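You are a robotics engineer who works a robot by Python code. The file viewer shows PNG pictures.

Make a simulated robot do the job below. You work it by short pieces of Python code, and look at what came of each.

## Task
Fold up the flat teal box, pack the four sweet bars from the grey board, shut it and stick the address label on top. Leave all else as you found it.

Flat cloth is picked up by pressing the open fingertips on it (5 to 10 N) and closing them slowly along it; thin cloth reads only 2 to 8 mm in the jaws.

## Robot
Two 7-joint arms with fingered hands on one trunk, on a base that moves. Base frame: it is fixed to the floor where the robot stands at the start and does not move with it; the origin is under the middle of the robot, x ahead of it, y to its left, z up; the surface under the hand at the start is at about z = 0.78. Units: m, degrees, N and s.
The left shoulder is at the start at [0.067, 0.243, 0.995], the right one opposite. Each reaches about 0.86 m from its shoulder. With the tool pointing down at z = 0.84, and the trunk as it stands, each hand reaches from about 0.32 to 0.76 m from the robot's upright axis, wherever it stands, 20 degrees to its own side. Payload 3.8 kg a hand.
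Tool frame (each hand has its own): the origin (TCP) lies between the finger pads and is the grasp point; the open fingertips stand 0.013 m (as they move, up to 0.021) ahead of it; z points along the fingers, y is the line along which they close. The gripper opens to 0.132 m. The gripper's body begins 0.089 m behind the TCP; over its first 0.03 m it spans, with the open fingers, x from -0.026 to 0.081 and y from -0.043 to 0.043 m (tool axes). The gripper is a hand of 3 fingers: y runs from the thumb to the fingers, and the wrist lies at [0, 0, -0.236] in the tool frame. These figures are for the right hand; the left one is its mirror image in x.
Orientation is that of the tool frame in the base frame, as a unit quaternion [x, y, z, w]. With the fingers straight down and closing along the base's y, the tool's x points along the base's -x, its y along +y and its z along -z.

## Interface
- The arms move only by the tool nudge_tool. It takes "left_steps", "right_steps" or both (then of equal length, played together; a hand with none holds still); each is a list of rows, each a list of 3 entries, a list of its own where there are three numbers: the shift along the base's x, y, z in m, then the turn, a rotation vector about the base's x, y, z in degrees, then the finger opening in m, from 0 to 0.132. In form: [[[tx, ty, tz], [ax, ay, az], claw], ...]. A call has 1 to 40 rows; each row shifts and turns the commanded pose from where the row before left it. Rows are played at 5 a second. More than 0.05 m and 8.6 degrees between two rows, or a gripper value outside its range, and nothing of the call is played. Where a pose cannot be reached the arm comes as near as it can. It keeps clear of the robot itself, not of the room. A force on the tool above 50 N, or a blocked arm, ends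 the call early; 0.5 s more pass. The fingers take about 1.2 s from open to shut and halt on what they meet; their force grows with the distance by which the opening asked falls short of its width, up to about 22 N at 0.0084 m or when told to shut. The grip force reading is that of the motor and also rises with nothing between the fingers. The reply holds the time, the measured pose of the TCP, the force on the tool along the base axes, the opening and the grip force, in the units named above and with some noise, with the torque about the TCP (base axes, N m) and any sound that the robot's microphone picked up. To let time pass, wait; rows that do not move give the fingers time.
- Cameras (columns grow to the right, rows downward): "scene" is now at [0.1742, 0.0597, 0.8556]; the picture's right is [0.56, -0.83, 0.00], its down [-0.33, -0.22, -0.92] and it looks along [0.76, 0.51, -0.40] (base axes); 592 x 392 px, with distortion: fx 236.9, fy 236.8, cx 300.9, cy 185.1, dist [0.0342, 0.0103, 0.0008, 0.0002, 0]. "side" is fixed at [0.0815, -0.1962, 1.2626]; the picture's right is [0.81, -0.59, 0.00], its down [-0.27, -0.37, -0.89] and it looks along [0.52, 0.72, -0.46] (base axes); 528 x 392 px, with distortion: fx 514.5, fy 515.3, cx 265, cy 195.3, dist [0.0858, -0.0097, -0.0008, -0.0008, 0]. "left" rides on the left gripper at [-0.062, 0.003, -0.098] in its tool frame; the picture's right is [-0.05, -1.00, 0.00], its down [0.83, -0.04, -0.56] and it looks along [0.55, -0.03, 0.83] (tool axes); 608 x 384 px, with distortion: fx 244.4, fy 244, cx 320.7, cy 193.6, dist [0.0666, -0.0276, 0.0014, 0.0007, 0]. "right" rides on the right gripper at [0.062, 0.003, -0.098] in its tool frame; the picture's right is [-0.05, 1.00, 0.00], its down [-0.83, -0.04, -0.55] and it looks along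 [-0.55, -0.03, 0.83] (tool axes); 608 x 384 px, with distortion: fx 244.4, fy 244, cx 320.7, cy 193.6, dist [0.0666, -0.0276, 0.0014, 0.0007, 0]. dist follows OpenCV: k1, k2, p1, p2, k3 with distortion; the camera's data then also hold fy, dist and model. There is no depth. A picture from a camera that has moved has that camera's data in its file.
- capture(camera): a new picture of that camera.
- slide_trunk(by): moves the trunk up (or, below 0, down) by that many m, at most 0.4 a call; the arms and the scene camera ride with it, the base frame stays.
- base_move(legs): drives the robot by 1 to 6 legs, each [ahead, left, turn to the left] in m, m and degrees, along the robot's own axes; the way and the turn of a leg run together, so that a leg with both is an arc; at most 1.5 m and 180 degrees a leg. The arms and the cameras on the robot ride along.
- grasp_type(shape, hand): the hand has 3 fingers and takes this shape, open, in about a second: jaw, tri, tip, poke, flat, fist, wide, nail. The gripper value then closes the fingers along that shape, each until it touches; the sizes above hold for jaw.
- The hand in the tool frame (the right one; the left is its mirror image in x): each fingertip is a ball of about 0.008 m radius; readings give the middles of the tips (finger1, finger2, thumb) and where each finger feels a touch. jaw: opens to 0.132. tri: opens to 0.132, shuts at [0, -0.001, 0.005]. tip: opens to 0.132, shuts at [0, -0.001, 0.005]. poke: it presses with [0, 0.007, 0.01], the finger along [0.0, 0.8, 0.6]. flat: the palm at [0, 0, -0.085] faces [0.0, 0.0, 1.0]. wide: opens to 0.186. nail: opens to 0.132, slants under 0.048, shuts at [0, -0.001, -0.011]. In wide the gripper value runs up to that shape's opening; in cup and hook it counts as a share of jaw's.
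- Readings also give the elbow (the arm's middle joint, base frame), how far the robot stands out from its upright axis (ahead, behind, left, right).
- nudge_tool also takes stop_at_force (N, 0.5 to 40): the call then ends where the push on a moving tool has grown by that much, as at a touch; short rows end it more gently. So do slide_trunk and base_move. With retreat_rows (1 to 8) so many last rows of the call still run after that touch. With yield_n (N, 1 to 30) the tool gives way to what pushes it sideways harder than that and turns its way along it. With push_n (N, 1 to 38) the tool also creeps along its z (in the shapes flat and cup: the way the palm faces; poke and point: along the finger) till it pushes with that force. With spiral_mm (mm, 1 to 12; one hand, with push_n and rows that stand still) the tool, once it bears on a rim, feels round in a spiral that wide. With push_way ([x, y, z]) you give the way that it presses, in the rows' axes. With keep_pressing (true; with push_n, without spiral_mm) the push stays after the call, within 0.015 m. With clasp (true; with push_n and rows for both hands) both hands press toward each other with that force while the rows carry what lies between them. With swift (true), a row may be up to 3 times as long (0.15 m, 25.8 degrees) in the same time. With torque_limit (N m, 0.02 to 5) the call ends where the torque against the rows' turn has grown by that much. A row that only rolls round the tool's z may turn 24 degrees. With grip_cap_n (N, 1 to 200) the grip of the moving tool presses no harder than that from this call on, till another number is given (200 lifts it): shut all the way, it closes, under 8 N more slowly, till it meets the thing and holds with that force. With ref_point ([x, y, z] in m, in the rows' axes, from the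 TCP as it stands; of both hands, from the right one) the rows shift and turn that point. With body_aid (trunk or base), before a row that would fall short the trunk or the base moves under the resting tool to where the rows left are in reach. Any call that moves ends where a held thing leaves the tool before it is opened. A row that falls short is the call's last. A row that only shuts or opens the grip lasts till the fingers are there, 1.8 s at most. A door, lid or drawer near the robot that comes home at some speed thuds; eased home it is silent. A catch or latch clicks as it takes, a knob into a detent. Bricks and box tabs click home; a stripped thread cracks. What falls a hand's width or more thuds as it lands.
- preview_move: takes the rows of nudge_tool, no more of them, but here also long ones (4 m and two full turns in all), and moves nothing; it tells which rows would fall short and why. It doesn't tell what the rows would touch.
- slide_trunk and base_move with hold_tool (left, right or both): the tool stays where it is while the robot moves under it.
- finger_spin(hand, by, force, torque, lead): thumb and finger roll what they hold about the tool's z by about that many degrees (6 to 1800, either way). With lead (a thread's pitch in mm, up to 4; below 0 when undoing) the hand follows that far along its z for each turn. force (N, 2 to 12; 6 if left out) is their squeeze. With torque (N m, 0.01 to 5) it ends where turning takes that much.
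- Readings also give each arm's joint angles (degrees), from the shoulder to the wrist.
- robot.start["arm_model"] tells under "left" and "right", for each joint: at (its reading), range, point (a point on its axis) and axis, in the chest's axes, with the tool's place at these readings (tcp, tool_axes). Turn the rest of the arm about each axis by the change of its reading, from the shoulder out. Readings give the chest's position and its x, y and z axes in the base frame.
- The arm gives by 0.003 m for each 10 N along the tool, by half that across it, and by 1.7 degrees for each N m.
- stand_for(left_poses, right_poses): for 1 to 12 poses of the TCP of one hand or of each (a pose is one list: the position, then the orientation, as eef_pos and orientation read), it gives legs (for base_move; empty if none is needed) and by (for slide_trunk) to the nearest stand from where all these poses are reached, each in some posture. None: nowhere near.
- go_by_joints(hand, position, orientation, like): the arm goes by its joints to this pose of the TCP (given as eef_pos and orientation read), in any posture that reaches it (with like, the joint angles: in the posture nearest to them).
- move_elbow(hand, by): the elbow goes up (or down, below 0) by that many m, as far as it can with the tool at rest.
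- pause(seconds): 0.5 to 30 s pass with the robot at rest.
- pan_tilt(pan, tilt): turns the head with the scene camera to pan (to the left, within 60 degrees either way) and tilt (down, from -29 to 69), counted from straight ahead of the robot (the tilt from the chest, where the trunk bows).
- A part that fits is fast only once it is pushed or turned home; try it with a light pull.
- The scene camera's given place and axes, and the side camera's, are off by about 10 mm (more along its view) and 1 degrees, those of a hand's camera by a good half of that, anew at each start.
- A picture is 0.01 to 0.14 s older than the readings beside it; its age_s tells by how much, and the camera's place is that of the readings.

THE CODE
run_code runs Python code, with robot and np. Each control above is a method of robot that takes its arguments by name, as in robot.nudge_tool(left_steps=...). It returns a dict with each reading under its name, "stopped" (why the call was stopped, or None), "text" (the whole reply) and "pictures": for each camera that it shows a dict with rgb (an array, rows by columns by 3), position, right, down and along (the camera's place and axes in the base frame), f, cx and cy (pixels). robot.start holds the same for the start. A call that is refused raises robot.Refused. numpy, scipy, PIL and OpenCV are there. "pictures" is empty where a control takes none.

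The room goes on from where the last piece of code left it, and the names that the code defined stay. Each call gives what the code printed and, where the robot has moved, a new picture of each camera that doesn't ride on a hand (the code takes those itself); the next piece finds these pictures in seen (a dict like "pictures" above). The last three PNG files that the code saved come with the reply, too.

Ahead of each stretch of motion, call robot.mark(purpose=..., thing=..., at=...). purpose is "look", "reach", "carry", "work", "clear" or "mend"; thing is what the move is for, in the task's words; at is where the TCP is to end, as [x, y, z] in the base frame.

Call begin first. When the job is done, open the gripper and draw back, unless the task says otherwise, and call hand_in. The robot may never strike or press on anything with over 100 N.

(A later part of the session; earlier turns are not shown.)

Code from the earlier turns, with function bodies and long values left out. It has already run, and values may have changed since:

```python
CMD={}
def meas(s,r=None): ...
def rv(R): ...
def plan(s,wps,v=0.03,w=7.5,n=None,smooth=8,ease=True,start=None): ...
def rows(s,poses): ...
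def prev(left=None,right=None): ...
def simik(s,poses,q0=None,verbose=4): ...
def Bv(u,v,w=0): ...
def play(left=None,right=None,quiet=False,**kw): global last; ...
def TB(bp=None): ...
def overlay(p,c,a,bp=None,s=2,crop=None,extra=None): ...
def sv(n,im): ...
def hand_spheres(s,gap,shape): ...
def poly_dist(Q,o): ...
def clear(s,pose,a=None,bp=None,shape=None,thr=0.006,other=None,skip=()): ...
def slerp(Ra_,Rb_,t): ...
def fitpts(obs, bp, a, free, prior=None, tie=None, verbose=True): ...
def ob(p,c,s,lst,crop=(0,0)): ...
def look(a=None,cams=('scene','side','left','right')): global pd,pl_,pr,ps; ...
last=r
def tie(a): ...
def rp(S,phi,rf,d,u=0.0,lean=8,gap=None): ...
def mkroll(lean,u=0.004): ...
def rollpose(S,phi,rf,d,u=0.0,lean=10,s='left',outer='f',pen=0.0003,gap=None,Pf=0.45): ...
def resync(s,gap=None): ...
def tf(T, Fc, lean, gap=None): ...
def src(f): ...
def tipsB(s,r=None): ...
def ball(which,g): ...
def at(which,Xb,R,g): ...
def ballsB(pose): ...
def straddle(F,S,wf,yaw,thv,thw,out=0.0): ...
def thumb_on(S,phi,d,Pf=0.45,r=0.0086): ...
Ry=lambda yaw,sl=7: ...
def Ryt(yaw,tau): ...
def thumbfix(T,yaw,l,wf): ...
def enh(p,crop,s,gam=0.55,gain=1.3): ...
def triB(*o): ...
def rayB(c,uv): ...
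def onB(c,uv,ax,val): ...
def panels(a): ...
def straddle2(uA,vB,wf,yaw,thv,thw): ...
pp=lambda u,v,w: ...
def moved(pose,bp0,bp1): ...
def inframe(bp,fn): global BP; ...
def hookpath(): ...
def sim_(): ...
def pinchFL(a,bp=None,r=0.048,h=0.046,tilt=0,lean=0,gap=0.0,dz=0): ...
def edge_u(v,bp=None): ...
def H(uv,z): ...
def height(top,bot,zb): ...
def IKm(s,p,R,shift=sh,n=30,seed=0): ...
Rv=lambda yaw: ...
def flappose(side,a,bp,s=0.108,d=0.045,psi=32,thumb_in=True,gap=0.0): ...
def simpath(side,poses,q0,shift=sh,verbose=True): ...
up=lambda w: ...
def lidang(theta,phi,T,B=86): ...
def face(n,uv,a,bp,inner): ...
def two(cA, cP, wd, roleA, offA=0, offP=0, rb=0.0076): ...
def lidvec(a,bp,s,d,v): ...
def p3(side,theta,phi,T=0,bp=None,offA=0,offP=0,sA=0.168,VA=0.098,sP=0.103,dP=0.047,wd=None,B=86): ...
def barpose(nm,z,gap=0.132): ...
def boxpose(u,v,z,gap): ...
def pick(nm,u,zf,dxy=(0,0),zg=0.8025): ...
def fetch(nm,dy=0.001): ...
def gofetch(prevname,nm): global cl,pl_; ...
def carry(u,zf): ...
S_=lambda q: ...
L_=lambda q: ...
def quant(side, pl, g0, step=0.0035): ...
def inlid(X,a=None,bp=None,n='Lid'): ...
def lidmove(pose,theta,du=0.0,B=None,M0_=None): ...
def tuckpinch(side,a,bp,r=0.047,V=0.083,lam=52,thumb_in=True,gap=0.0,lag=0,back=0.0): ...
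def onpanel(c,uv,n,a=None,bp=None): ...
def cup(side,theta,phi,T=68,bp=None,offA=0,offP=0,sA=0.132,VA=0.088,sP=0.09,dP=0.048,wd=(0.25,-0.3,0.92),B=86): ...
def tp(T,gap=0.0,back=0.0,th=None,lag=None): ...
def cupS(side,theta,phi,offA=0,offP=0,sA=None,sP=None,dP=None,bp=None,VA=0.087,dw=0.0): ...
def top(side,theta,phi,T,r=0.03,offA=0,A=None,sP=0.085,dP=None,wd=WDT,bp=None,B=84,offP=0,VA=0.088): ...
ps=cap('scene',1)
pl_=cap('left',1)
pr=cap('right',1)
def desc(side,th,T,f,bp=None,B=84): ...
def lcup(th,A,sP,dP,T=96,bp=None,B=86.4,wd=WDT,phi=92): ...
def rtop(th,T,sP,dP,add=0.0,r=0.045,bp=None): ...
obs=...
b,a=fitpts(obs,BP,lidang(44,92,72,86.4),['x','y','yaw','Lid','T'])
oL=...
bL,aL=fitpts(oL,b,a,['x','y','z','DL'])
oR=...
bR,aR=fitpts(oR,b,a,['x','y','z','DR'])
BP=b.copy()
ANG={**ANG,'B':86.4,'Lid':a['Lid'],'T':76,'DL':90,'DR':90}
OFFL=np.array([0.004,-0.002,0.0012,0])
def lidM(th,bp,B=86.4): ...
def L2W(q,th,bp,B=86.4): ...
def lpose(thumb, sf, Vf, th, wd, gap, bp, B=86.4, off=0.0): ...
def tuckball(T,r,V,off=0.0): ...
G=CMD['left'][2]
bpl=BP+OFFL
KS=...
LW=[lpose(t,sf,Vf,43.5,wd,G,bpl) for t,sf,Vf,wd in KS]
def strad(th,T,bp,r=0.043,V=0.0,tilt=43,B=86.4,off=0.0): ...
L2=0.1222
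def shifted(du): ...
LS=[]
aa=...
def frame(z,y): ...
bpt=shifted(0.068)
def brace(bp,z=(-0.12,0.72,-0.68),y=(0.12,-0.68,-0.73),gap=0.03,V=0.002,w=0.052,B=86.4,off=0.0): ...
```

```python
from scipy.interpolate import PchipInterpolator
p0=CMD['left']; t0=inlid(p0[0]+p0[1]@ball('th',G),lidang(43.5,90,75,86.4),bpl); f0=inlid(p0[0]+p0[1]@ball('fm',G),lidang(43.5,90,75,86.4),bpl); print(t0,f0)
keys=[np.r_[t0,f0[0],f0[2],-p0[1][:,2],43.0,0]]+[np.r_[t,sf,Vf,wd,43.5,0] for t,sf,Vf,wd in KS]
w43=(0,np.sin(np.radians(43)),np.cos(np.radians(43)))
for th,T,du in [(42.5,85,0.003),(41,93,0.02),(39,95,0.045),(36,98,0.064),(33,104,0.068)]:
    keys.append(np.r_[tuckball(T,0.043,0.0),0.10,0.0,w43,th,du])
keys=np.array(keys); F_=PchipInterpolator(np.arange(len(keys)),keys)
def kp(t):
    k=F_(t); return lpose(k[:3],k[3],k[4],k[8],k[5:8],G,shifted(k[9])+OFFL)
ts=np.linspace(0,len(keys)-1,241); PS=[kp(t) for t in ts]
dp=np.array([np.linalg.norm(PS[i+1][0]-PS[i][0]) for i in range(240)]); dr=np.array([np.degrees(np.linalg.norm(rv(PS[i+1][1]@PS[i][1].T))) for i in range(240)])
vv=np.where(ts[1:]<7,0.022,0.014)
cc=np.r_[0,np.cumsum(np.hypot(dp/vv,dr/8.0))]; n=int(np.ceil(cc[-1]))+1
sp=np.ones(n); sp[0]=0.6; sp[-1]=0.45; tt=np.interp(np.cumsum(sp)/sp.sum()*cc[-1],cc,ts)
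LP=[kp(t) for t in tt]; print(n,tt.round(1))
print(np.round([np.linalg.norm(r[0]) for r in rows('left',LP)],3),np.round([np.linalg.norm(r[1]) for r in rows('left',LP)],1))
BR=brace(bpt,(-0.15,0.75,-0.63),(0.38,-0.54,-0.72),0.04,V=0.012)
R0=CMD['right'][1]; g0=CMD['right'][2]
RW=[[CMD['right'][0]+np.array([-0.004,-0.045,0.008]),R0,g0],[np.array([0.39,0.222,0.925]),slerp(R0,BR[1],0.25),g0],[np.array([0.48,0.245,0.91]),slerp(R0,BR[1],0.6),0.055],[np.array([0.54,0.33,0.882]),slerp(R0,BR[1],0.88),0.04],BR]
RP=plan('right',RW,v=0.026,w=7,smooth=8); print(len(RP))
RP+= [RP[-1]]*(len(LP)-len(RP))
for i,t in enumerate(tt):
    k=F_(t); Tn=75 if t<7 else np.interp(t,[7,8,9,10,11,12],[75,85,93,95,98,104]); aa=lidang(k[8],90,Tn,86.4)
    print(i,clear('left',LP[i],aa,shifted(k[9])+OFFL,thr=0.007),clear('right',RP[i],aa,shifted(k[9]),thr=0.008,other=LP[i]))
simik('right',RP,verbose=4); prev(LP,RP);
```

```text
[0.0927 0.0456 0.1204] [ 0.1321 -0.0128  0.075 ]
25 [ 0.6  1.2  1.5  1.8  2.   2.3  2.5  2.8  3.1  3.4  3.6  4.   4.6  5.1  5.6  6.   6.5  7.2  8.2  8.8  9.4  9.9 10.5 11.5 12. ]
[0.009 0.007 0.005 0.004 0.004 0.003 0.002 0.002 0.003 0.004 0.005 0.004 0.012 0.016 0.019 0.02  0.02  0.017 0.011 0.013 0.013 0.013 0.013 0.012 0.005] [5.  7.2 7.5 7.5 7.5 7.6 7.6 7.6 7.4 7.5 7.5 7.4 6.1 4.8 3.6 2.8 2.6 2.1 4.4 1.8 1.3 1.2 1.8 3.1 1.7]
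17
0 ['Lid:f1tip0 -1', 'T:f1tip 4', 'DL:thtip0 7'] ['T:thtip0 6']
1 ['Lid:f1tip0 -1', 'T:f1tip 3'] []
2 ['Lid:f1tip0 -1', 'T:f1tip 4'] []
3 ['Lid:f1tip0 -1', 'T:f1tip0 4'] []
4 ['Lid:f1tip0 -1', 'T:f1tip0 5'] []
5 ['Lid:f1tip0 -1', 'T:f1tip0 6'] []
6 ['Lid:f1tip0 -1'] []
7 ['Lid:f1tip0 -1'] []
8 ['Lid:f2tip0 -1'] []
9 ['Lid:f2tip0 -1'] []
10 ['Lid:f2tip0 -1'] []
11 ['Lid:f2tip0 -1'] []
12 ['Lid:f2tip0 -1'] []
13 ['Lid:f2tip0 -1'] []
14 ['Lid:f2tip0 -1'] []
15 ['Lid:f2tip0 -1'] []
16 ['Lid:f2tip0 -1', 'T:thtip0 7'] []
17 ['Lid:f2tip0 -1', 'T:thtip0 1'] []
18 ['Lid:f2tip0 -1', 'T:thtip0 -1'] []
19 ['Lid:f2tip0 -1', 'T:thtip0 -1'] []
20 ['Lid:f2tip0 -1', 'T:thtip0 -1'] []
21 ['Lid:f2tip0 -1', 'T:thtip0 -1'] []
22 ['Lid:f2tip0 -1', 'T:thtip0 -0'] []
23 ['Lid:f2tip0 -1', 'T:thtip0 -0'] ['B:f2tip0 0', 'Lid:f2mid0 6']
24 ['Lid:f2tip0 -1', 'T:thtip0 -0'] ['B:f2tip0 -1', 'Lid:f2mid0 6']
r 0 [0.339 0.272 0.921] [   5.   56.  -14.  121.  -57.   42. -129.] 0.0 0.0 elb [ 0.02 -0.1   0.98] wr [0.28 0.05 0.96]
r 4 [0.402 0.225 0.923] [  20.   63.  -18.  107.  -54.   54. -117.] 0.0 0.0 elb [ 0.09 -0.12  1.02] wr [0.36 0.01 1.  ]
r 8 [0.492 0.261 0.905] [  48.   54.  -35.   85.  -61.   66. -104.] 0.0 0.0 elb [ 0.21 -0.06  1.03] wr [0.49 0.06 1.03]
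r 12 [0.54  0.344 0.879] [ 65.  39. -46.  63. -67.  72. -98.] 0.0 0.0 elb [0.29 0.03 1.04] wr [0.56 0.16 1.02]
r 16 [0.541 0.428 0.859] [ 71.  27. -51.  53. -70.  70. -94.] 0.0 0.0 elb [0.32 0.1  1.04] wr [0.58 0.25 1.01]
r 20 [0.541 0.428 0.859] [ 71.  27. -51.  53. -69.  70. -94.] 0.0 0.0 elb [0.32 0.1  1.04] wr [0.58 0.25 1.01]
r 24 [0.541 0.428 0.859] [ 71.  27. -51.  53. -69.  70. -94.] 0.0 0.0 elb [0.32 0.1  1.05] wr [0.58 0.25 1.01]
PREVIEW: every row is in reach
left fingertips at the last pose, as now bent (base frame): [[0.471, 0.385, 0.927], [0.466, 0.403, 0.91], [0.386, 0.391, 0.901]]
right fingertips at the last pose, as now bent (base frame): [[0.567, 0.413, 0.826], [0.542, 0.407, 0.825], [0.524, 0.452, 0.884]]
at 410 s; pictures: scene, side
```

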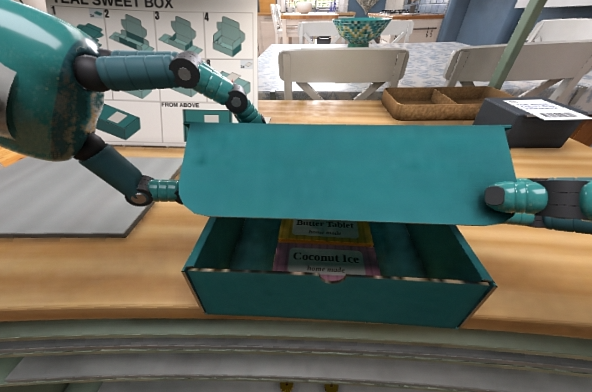

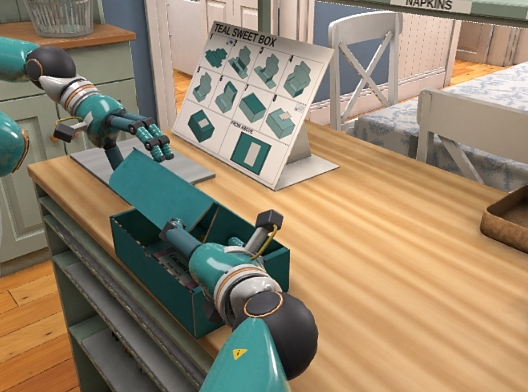

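```python
LP1=LP[:16]+[kp(6.45),kp(6.8)]; RP1=quant('right',RP[:18],CMD['right'][2])
robot.mark(purpose='reach',thing='tuck flap of the teal box',at=[float(v) for v in LP1[-1][0]])
r=play(LP1,RP1)
a=lidang(43.5,90,75,86.4); look(a)
p,R=meas('left')[:2]; print([inlid(p+R@np.array(t),a,BP+OFFL) for t in last['left_fingertips']], last['left_fingertips'])
```

```text
t 411.5 stopped stopped in row 4 (right hand): the held thing left the tool; the commanded pose is now the measured one
left pos [0.3664, 0.5019, 0.9313] q [0.888, 0.191, 0.052, 0.415] F [1.3, 0.1, -0.4] gap 0.066 grip 0.1 jaw J [42.1, 73.1, -41.5, 132.9, 80.0, -41.4, -4.8]
right pos [0.3353, 0.2553, 0.9239] q [0.727, 0.246, 0.353, -0.535] F [-0.5, 0.2, 0.1] gap 0.0726 grip 0.1 jaw J [2.9, 56.7, -11.3, 120.1, -53.8, 44.6, -130.8]
  >> left_touch: [[-0.0169, 0.0425, 0.0071], -, -]
  >> left joints allow a turn about the tool's z of: [170.0, -180.0]
  >> right joints allow a turn about the tool's z of: [360.0, -50.0]
  >> stops so far: 1
  >> stopped in row 4 (right hand): the held thing left the tool; the commanded pose is now the measured one
[array([ 0.1443, -0.013 ,  0.0757]), array([ 0.1247, -0.0215,  0.0877]), array([0.1087, 0.0438, 0.1314])] [[-0.0122, 0.0467, 0.0045], [0.0112, 0.0395, 0.005], [-0.0011, -0.0397, 0.0038]]
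at 412 s; pictures: scene, side, a.png, c.png, b.png
```

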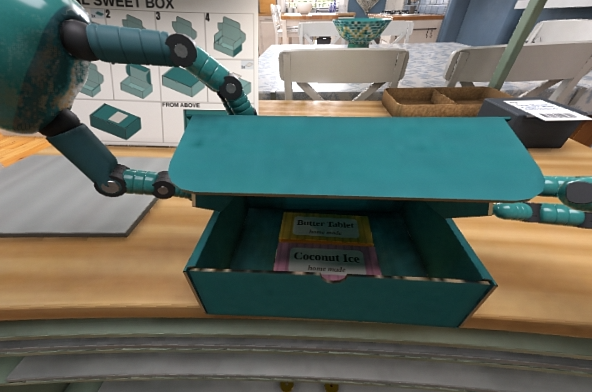

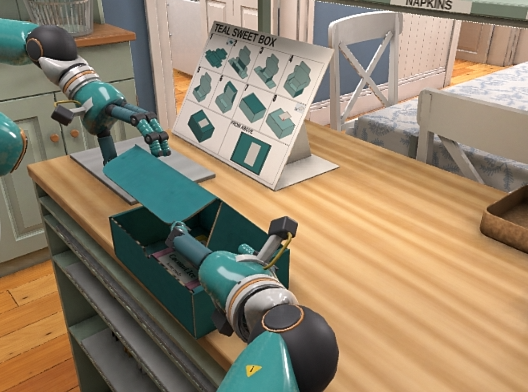

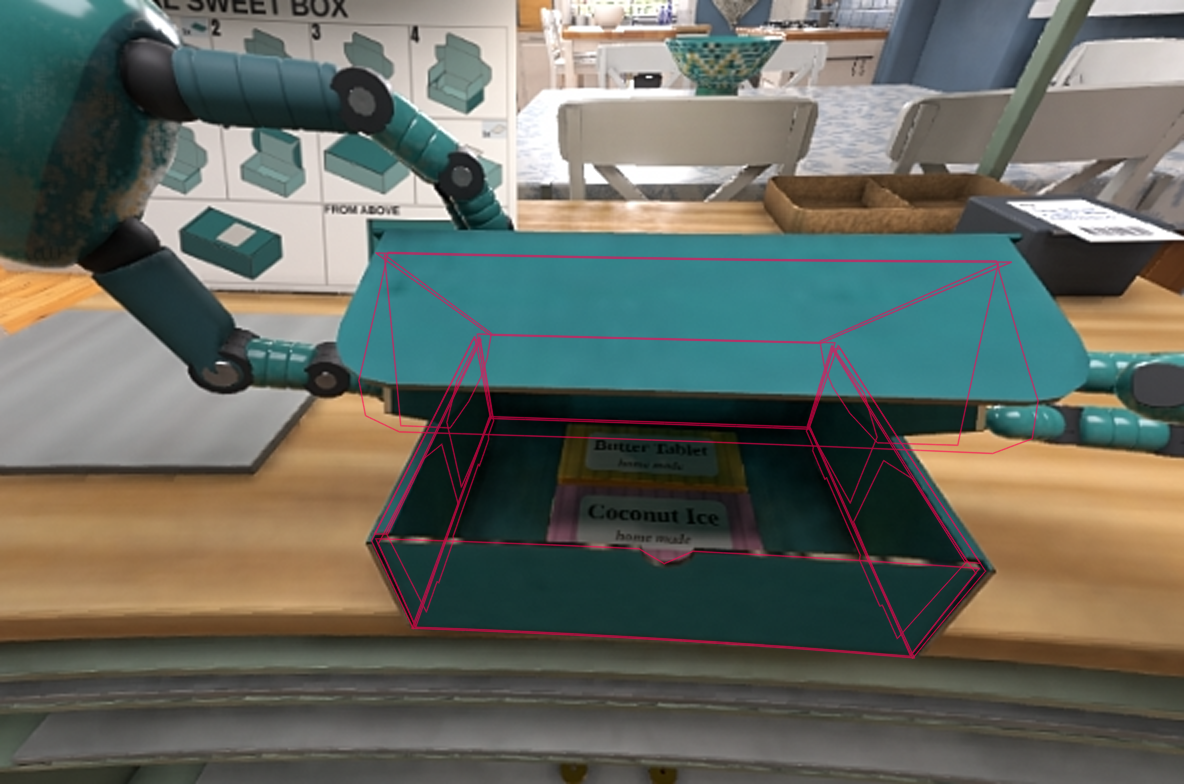

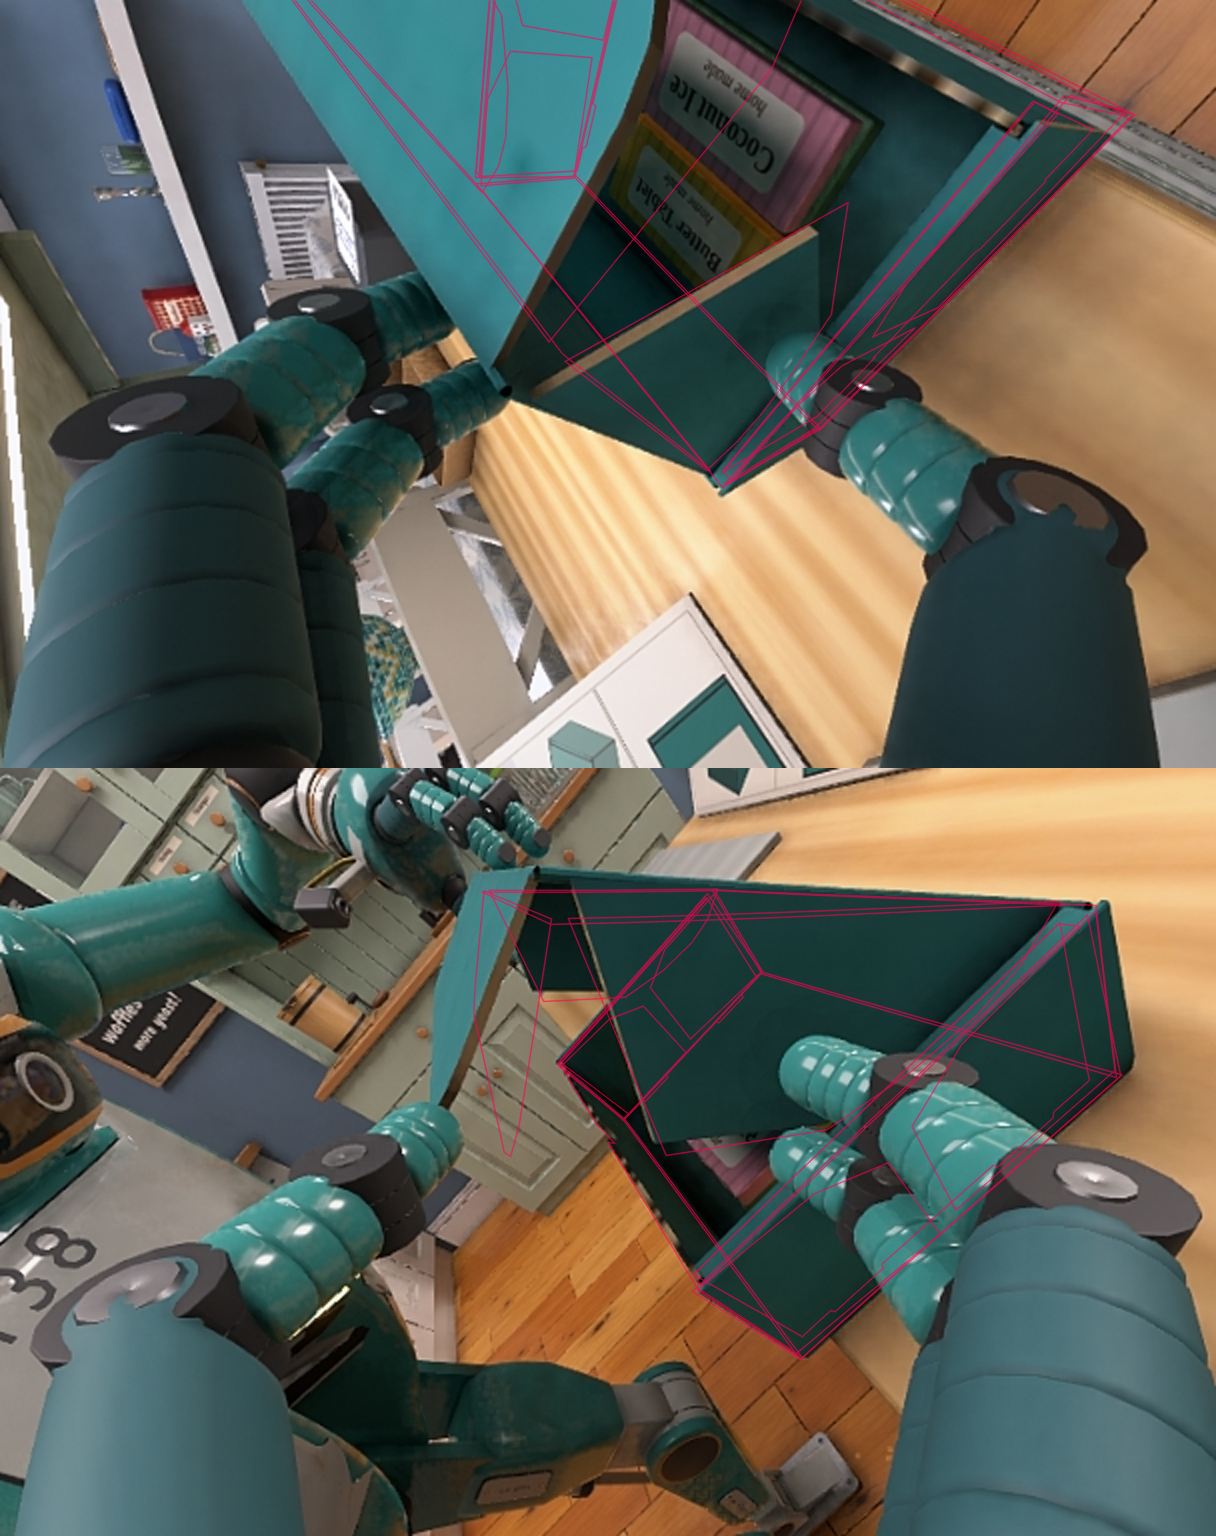

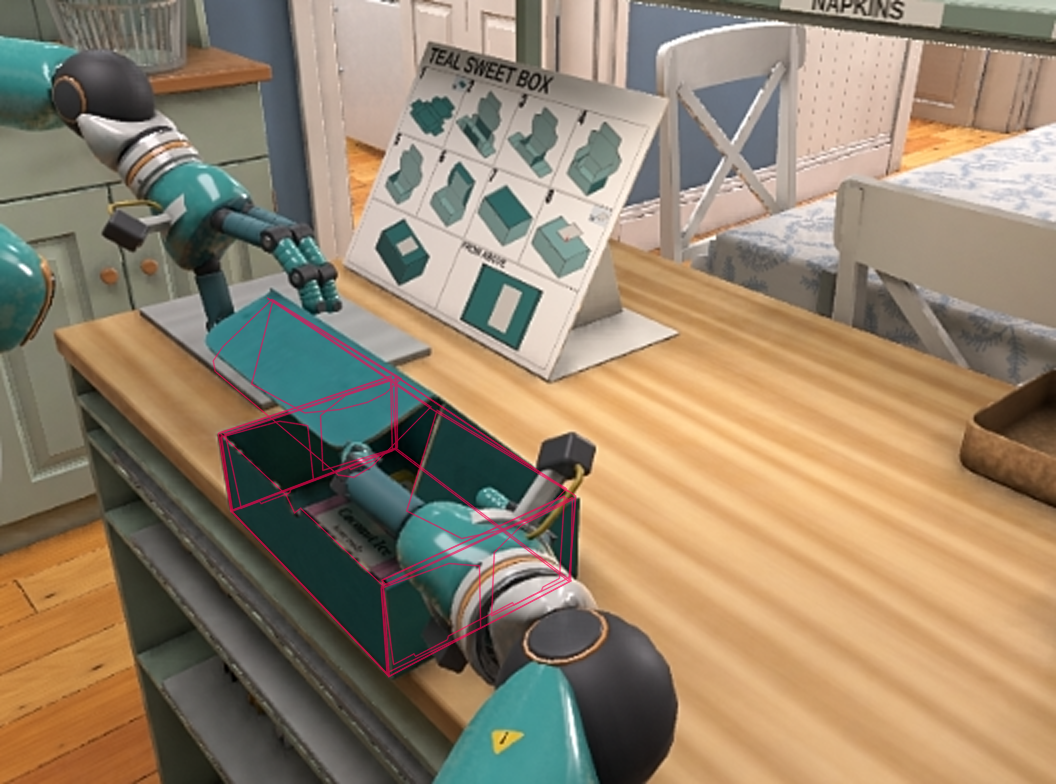

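```python
resync('left',G); resync('right',0.0736)
obs=ob(ps,'scene',2,[('F',(-0.1527,0.121),(374,538)),('F',(-0.1527,-0.121),(981,568)),('F',(-0.079,0.121),(413,626)),('F',(-0.079,-0.121),(918,655)),
  ('Lid',(0.3071,-0.112),(1017,238)),('Lid',(0.3071,0.112),(378,232)),('T',(0.375,0.09),(372,382)),('T',(0.375,-0.09),(1035,399)),('DL',(0.2782,0.1762),(387,413)),('DR',(0.2782,-0.1762),(981,430))])
b,a=fitpts(obs,BP,lidang(46,90,60,86.4),['x','y','yaw','Lid','T','DL','DR']); thn=180-a['B']-a['Lid']; print(thn)
BP=b.copy(); ANG={**ANG,'Lid':a['Lid'],'T':a['T']}; bpl=BP+OFFL; bpt=shifted(0.068)
p0=CMD['left']; aa=lidang(44.5,90,75,86.4); t0=inlid(p0[0]+p0[1]@ball('th',G),aa,bpl); f0=inlid(p0[0]+p0[1]@ball('fm',G),aa,bpl); print(t0,f0,[inlid(p0[0]+p0[1]@ball(k,G),aa,bpl) for k in ('f1','f2')])
KS=[((0.135,0.041,0.139),0.129,0.078,(-0.2,0.76,0.62)),((0.168,0.038,0.138),0.127,0.085,(-0.12,0.75,0.65)),((0.194,0.031,0.124),0.128,0.090,(-0.06,0.74,0.67)),
    ((0.197,0.029,0.088),0.127,0.071,(-0.02,0.72,0.69)),((0.194,0.031,0.04),0.123,0.033,(0,0.7,0.71)),(tuckball(62,0.041,0.0,0.002),0.118,0.0,(0,0.68,0.73))]
keys=[np.r_[t0,f0[0],f0[2],-p0[1][:,2],44.0,0]]+[np.r_[t,sf,Vf,wd,43.0,0] for t,sf,Vf,wd in KS]
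keys=np.array(keys); F_=PchipInterpolator(np.arange(len(keys)),keys)
def sample(fn,t0,t1,v=0.022,w=8.0,e0=0.6,e1=0.5):
    ts=np.linspace(t0,t1,161); PS=[fn(t) for t in ts]
    dp=np.array([np.linalg.norm(PS[i+1][0]-PS[i][0]) for i in range(160)]); dr=np.array([np.degrees(np.linalg.norm(rv(PS[i+1][1]@PS[i][1].T))) for i in range(160)])
    cc=np.r_[0,np.cumsum(np.hypot(dp/v,dr/w)+1e-6)]; n=int(np.ceil(cc[-1]+2-e0-e1))
    sp=np.ones(n); sp[0]=e0; sp[-1]=e1; tt=np.interp(np.cumsum(sp)/sp.sum()*cc[-1],cc,ts)
    return [fn(t) for t in tt],tt
LP,tt=sample(kp,0,6)
print(np.round([np.linalg.norm(r[0]) for r in rows('left',LP)],3),np.round([np.linalg.norm(r[1]) for r in rows('left',LP)],1))
BR=brace(bpt,(-0.15,0.75,-0.63),(0.38,-0.54,-0.72),0.04,V=0.012)
R0=CMD['right'][1]; g0=CMD['right'][2]
RW=[[np.array([0.345,0.232,0.927]),slerp(R0,BR[1],0.05),g0],[np.array([0.395,0.218,0.925]),slerp(R0,BR[1],0.25),g0],[np.array([0.48,0.245,0.91]),slerp(R0,BR[1],0.6),0.055],[np.array([0.54,0.33,0.882]),slerp(R0,BR[1],0.88),0.04],BR]
RP=quant('right',plan('right',RW,v=0.026,w=7,smooth=8,n=len(LP)),g0); print(len(RP),len(LP))
RP[-1]=BR
for i in range(max(len(LP),len(RP))):
    l=LP[min(i,len(LP)-1)]; aa=lidang(43.5,90,ANG['T'],86.4)
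    print(i,clear('left',l,aa,bpl,thr=0.007),clear('right',RP[min(i,len(RP)-1)],lidang(45,90,ANG['T'],86.4),BP,thr=0.010,other=l))
prev(LP,RP);
```

```text
bp [0.3816 0.3938 0.782  0.0401] yaw 2.30 {'F': 90.5, 'B': 86.4, 'Lid': 47.1, 'T': 63.1, 'FR': 88.0, 'FL': 89.0, 'BR': 88.0, 'BL': 89.0, 'DR': 84.1, 'DL': 86.2, 'SR': 90.0, 'SL': 90.0, 'PR': 88.0, 'PL': 88.0, 'IR': 92.0, 'IL': 92.0}
 resid [0.5 1.  1.  4.4 3.7 0.6 2.1 1.7 2.1 0.8]
46.517425558677694
[0.1047 0.0466 0.1325] [ 0.1326 -0.0145  0.0824] [array([ 0.1242, -0.0216,  0.0864]), array([ 0.1409, -0.0074,  0.0784])]
[0.002 0.004 0.004 0.004 0.003 0.003 0.003 0.005 0.006 0.006 0.005 0.01  0.015 0.017 0.019 0.019 0.02  0.01 ] [4.2 7.4 7.4 7.4 7.4 7.4 7.4 7.2 7.2 7.3 7.3 6.5 5.1 4.2 2.7 2.6 2.4 1.2]
18 18
0 ['Lid:f1tip0 -0', 'T:f1tip 6'] []
1 ['Lid:f1tip0 -1', 'T:f1tip 6'] []
2 ['Lid:f1tip0 -2', 'T:f1tip 6'] []
3 ['Lid:f1tip0 -2', 'T:f1tip 7'] []
4 ['Lid:f1tip0 -2'] []
5 ['Lid:f1tip0 -2'] []
6 ['Lid:f1tip0 -2'] []
7 ['Lid:f2tip0 -2'] []
8 ['Lid:f2tip0 -2'] []
9 ['Lid:f2tip0 -2', 'DL:f2tip0 6'] []
10 ['Lid:f2tip0 -2', 'DL:f2tip0 5'] []
11 ['Lid:f2tip0 -2'] []
12 ['Lid:f2tip0 -2'] []
13 ['Lid:f2tip0 -2'] []
14 ['Lid:f2tip0 -2'] []
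15 ['Lid:f2tip0 -2'] []
16 ['Lid:f2tip0 -2', 'T:thtip0 4'] []
17 ['Lid:f2tip0 -2', 'T:thtip0 1'] []
PREVIEW: every row is in reach
left fingertips at the last pose, as now bent (base frame): [[0.402, 0.383, 0.952], [0.391, 0.4, 0.937], [0.315, 0.389, 0.958]]
right fingertips at the last pose, as now bent (base frame): [[0.567, 0.412, 0.825], [0.546, 0.404, 0.82], [0.521, 0.456, 0.89]]
at 412 s; pictures: scene, side
```

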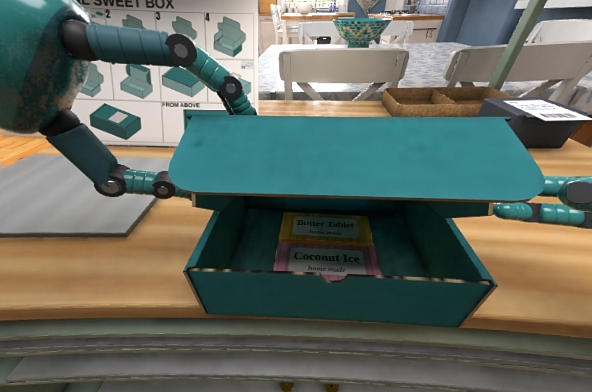

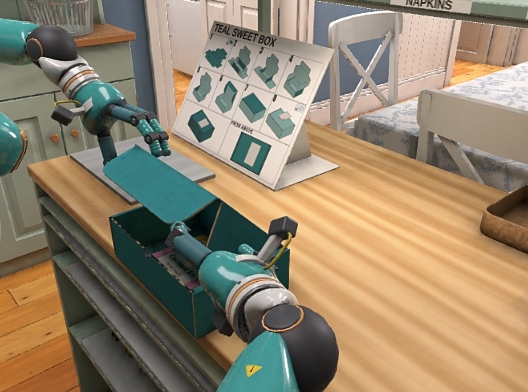

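```python
robot.mark(purpose='reach',thing='tuck flap of the teal box',at=[float(v) for v in LP[-1][0]])
r=play(LP,RP)
a=lidang(43,88,ANG['T'],86.4); look(a)
p,R=meas('left')[:2]; print([inlid(p+R@np.array(t),a,BP+OFFL) for t in last['left_fingertips']], last['left_fingertips'])
```

```text
t 415.6 stopped None
left pos [0.3538, 0.3932, 0.9551] q [0.621, 0.688, -0.306, 0.22] F [-0.8, 1.2, 2.2] gap 0.0643 grip 0.1 jaw J [69.1, 55.6, -57.0, 120.4, 95.4, -54.5, 76.9]
right pos [0.5402, 0.4281, 0.8587] q [0.878, 0.214, 0.019, -0.427] F [1.1, 0.5, 0.6] gap 0.0401 grip 0.1 jaw J [70.8, 27.2, -50.0, 53.4, -70.6, 70.1, -94.2]
  >> left_touch: [-, [0.0155, 0.0388, 0.013], [0.0045, -0.0356, 0.009]]
  >> left joints allow a turn about the tool's z of: [240.0, -100.0]
  >> right joints allow a turn about the tool's z of: [310.0, -80.0]
  >> stops so far: 1
[array([ 0.1191, -0.023 , -0.0092]), array([ 0.1126, -0.0074,  0.0075]), array([0.1844, 0.0315, 0.0001])] [[-0.0123, 0.043, 0.0046], [0.0112, 0.0395, 0.005], [0.0001, -0.0417, 0.0037]]
at 416 s; pictures: scene, side, a.png, c.png, b.png
```

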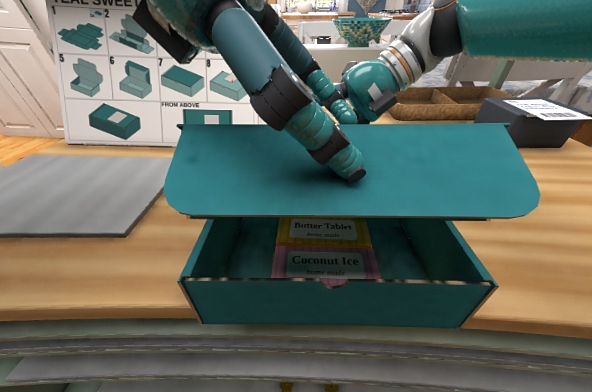

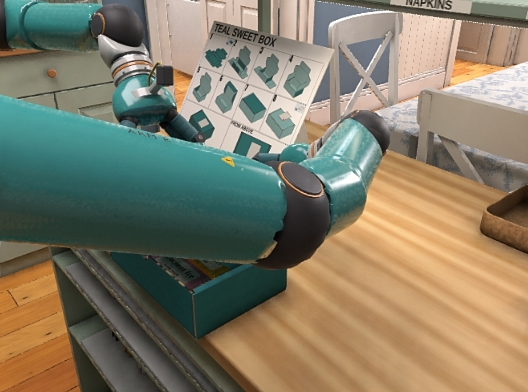

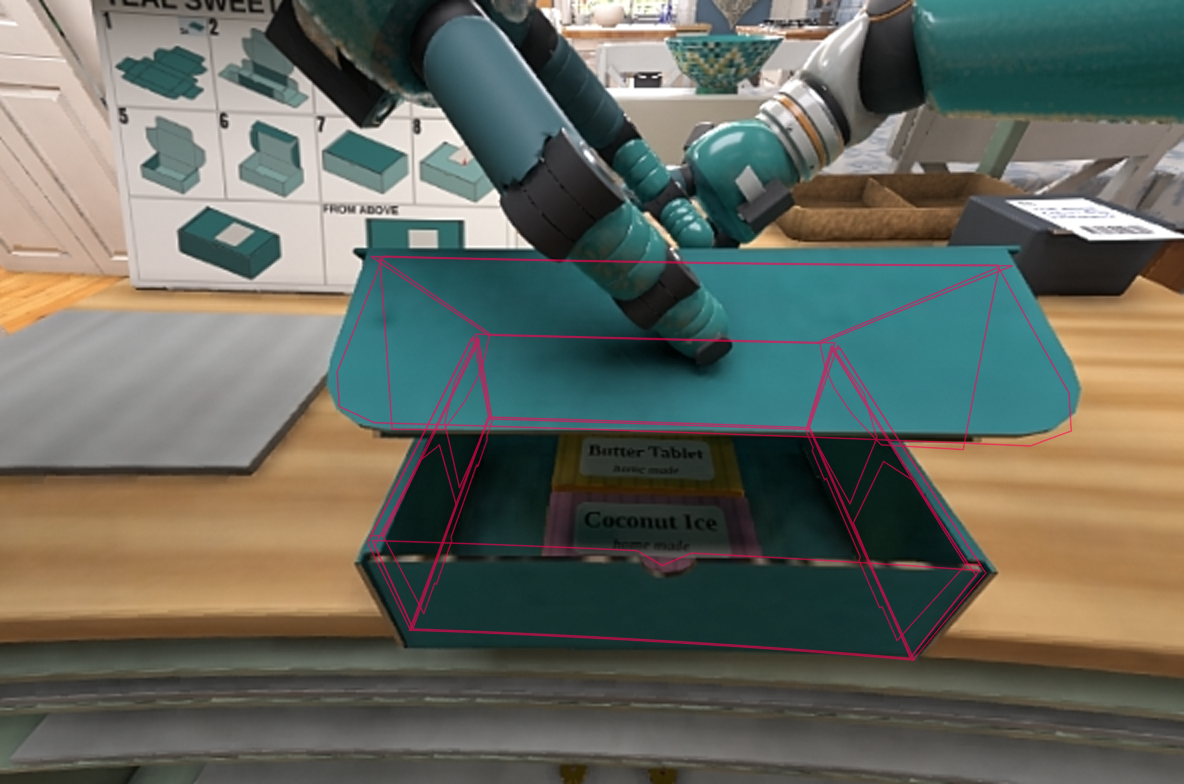

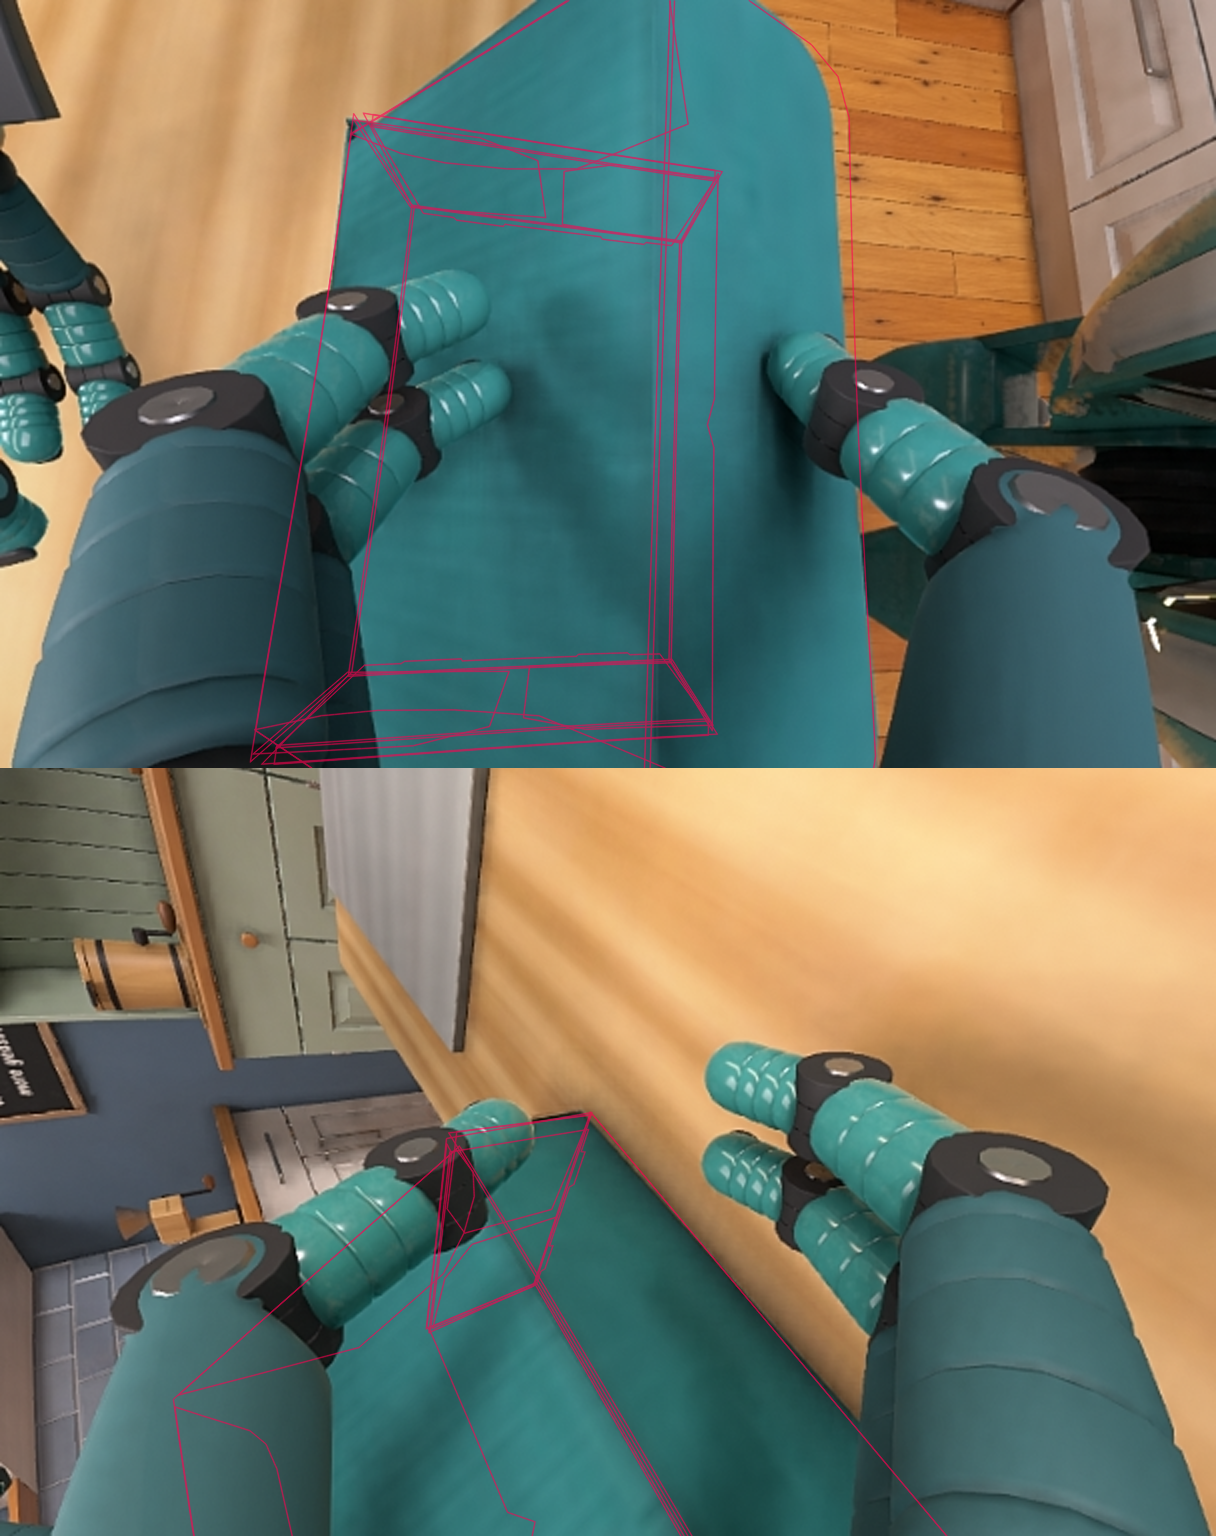

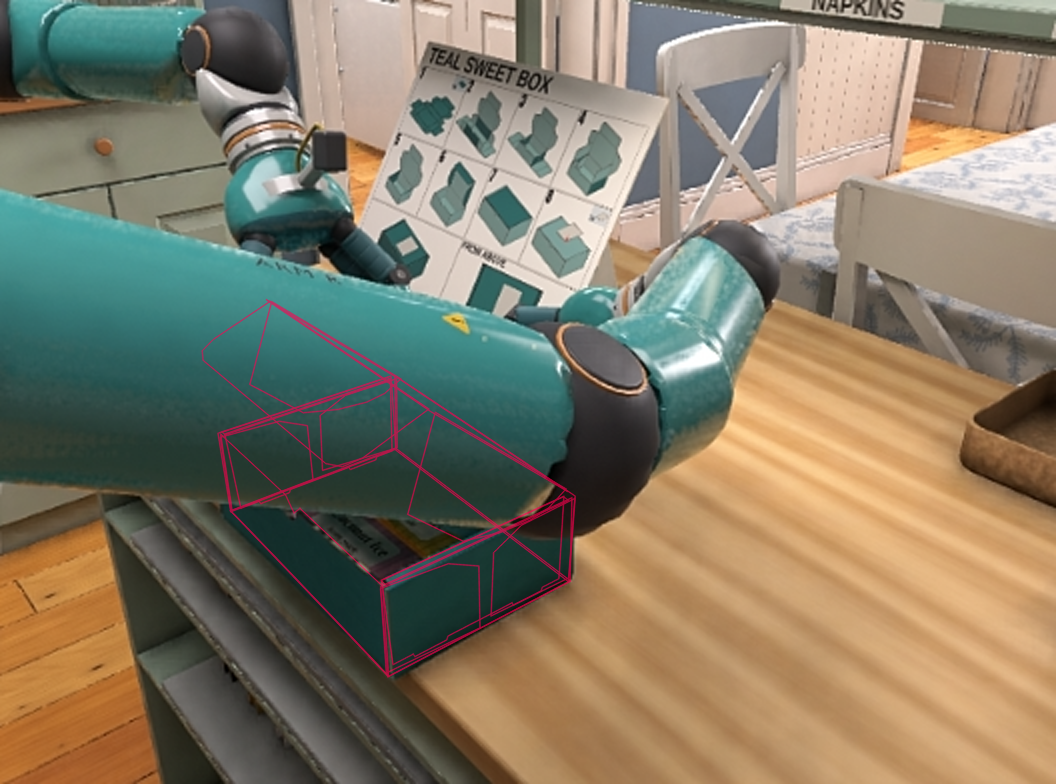

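```python
obs=ob(ps,'scene',2,[('F',(-0.1527,0.121),(365,558)),('F',(-0.1527,-0.121),(984,568)),('F',(-0.079,0.121),(405,643)),('F',(-0.079,-0.121),(920,656)),
  ('Lid',(0.3071,-0.112),(1015,249)),('Lid',(0.3071,0.112),(360,250)),('T',(0.375,0.09),(367,427)),('T',(0.375,-0.09),(1033,434))])
b,a=fitpts(obs,BP,lidang(44,88,65,86.4),['x','y','yaw','Lid','T']); thn=180-a['B']-a['Lid']; print(thn)
p,R=meas('left')[:2]; X=[p+R@np.array(t) for t in last['left_fingertips']]
print([inlid(x,a,b+OFFL) for x in X]); print('thumb in tuck frame',inlid(X[2],a,b+OFFL,'T'))
sv('a.png',overlay(ps,'scene',a,b,s=2)); sv('c.png',np.vstack([overlay(pl_,'left',a,b+OFFL,s=2),overlay(pr,'right',a,b,s=2)]))
```

```text
bp [0.3771 0.3949 0.782  0.0721] yaw 4.13 {'F': 90.5, 'B': 86.4, 'Lid': 48.7, 'T': 66.4, 'FR': 88.0, 'FL': 89.0, 'BR': 88.0, 'BL': 89.0, 'DR': 88.0, 'DL': 88.0, 'SR': 90.0, 'SL': 90.0, 'PR': 88.0, 'PL': 88.0, 'IR': 92.0, 'IL': 92.0}
 resid [0.3 1.8 2.4 4.2 2.6 0.8 2.8 0.3]
44.85425303728513
[array([ 0.1168, -0.022 , -0.0111]), array([ 0.1095, -0.007 ,  0.0058]), array([0.1801, 0.0343, 0.001 ])]
thumb in tuck frame [ 0.1966 -0.0112  0.001 ]
at 416 s; pictures: a.png, c.png
```

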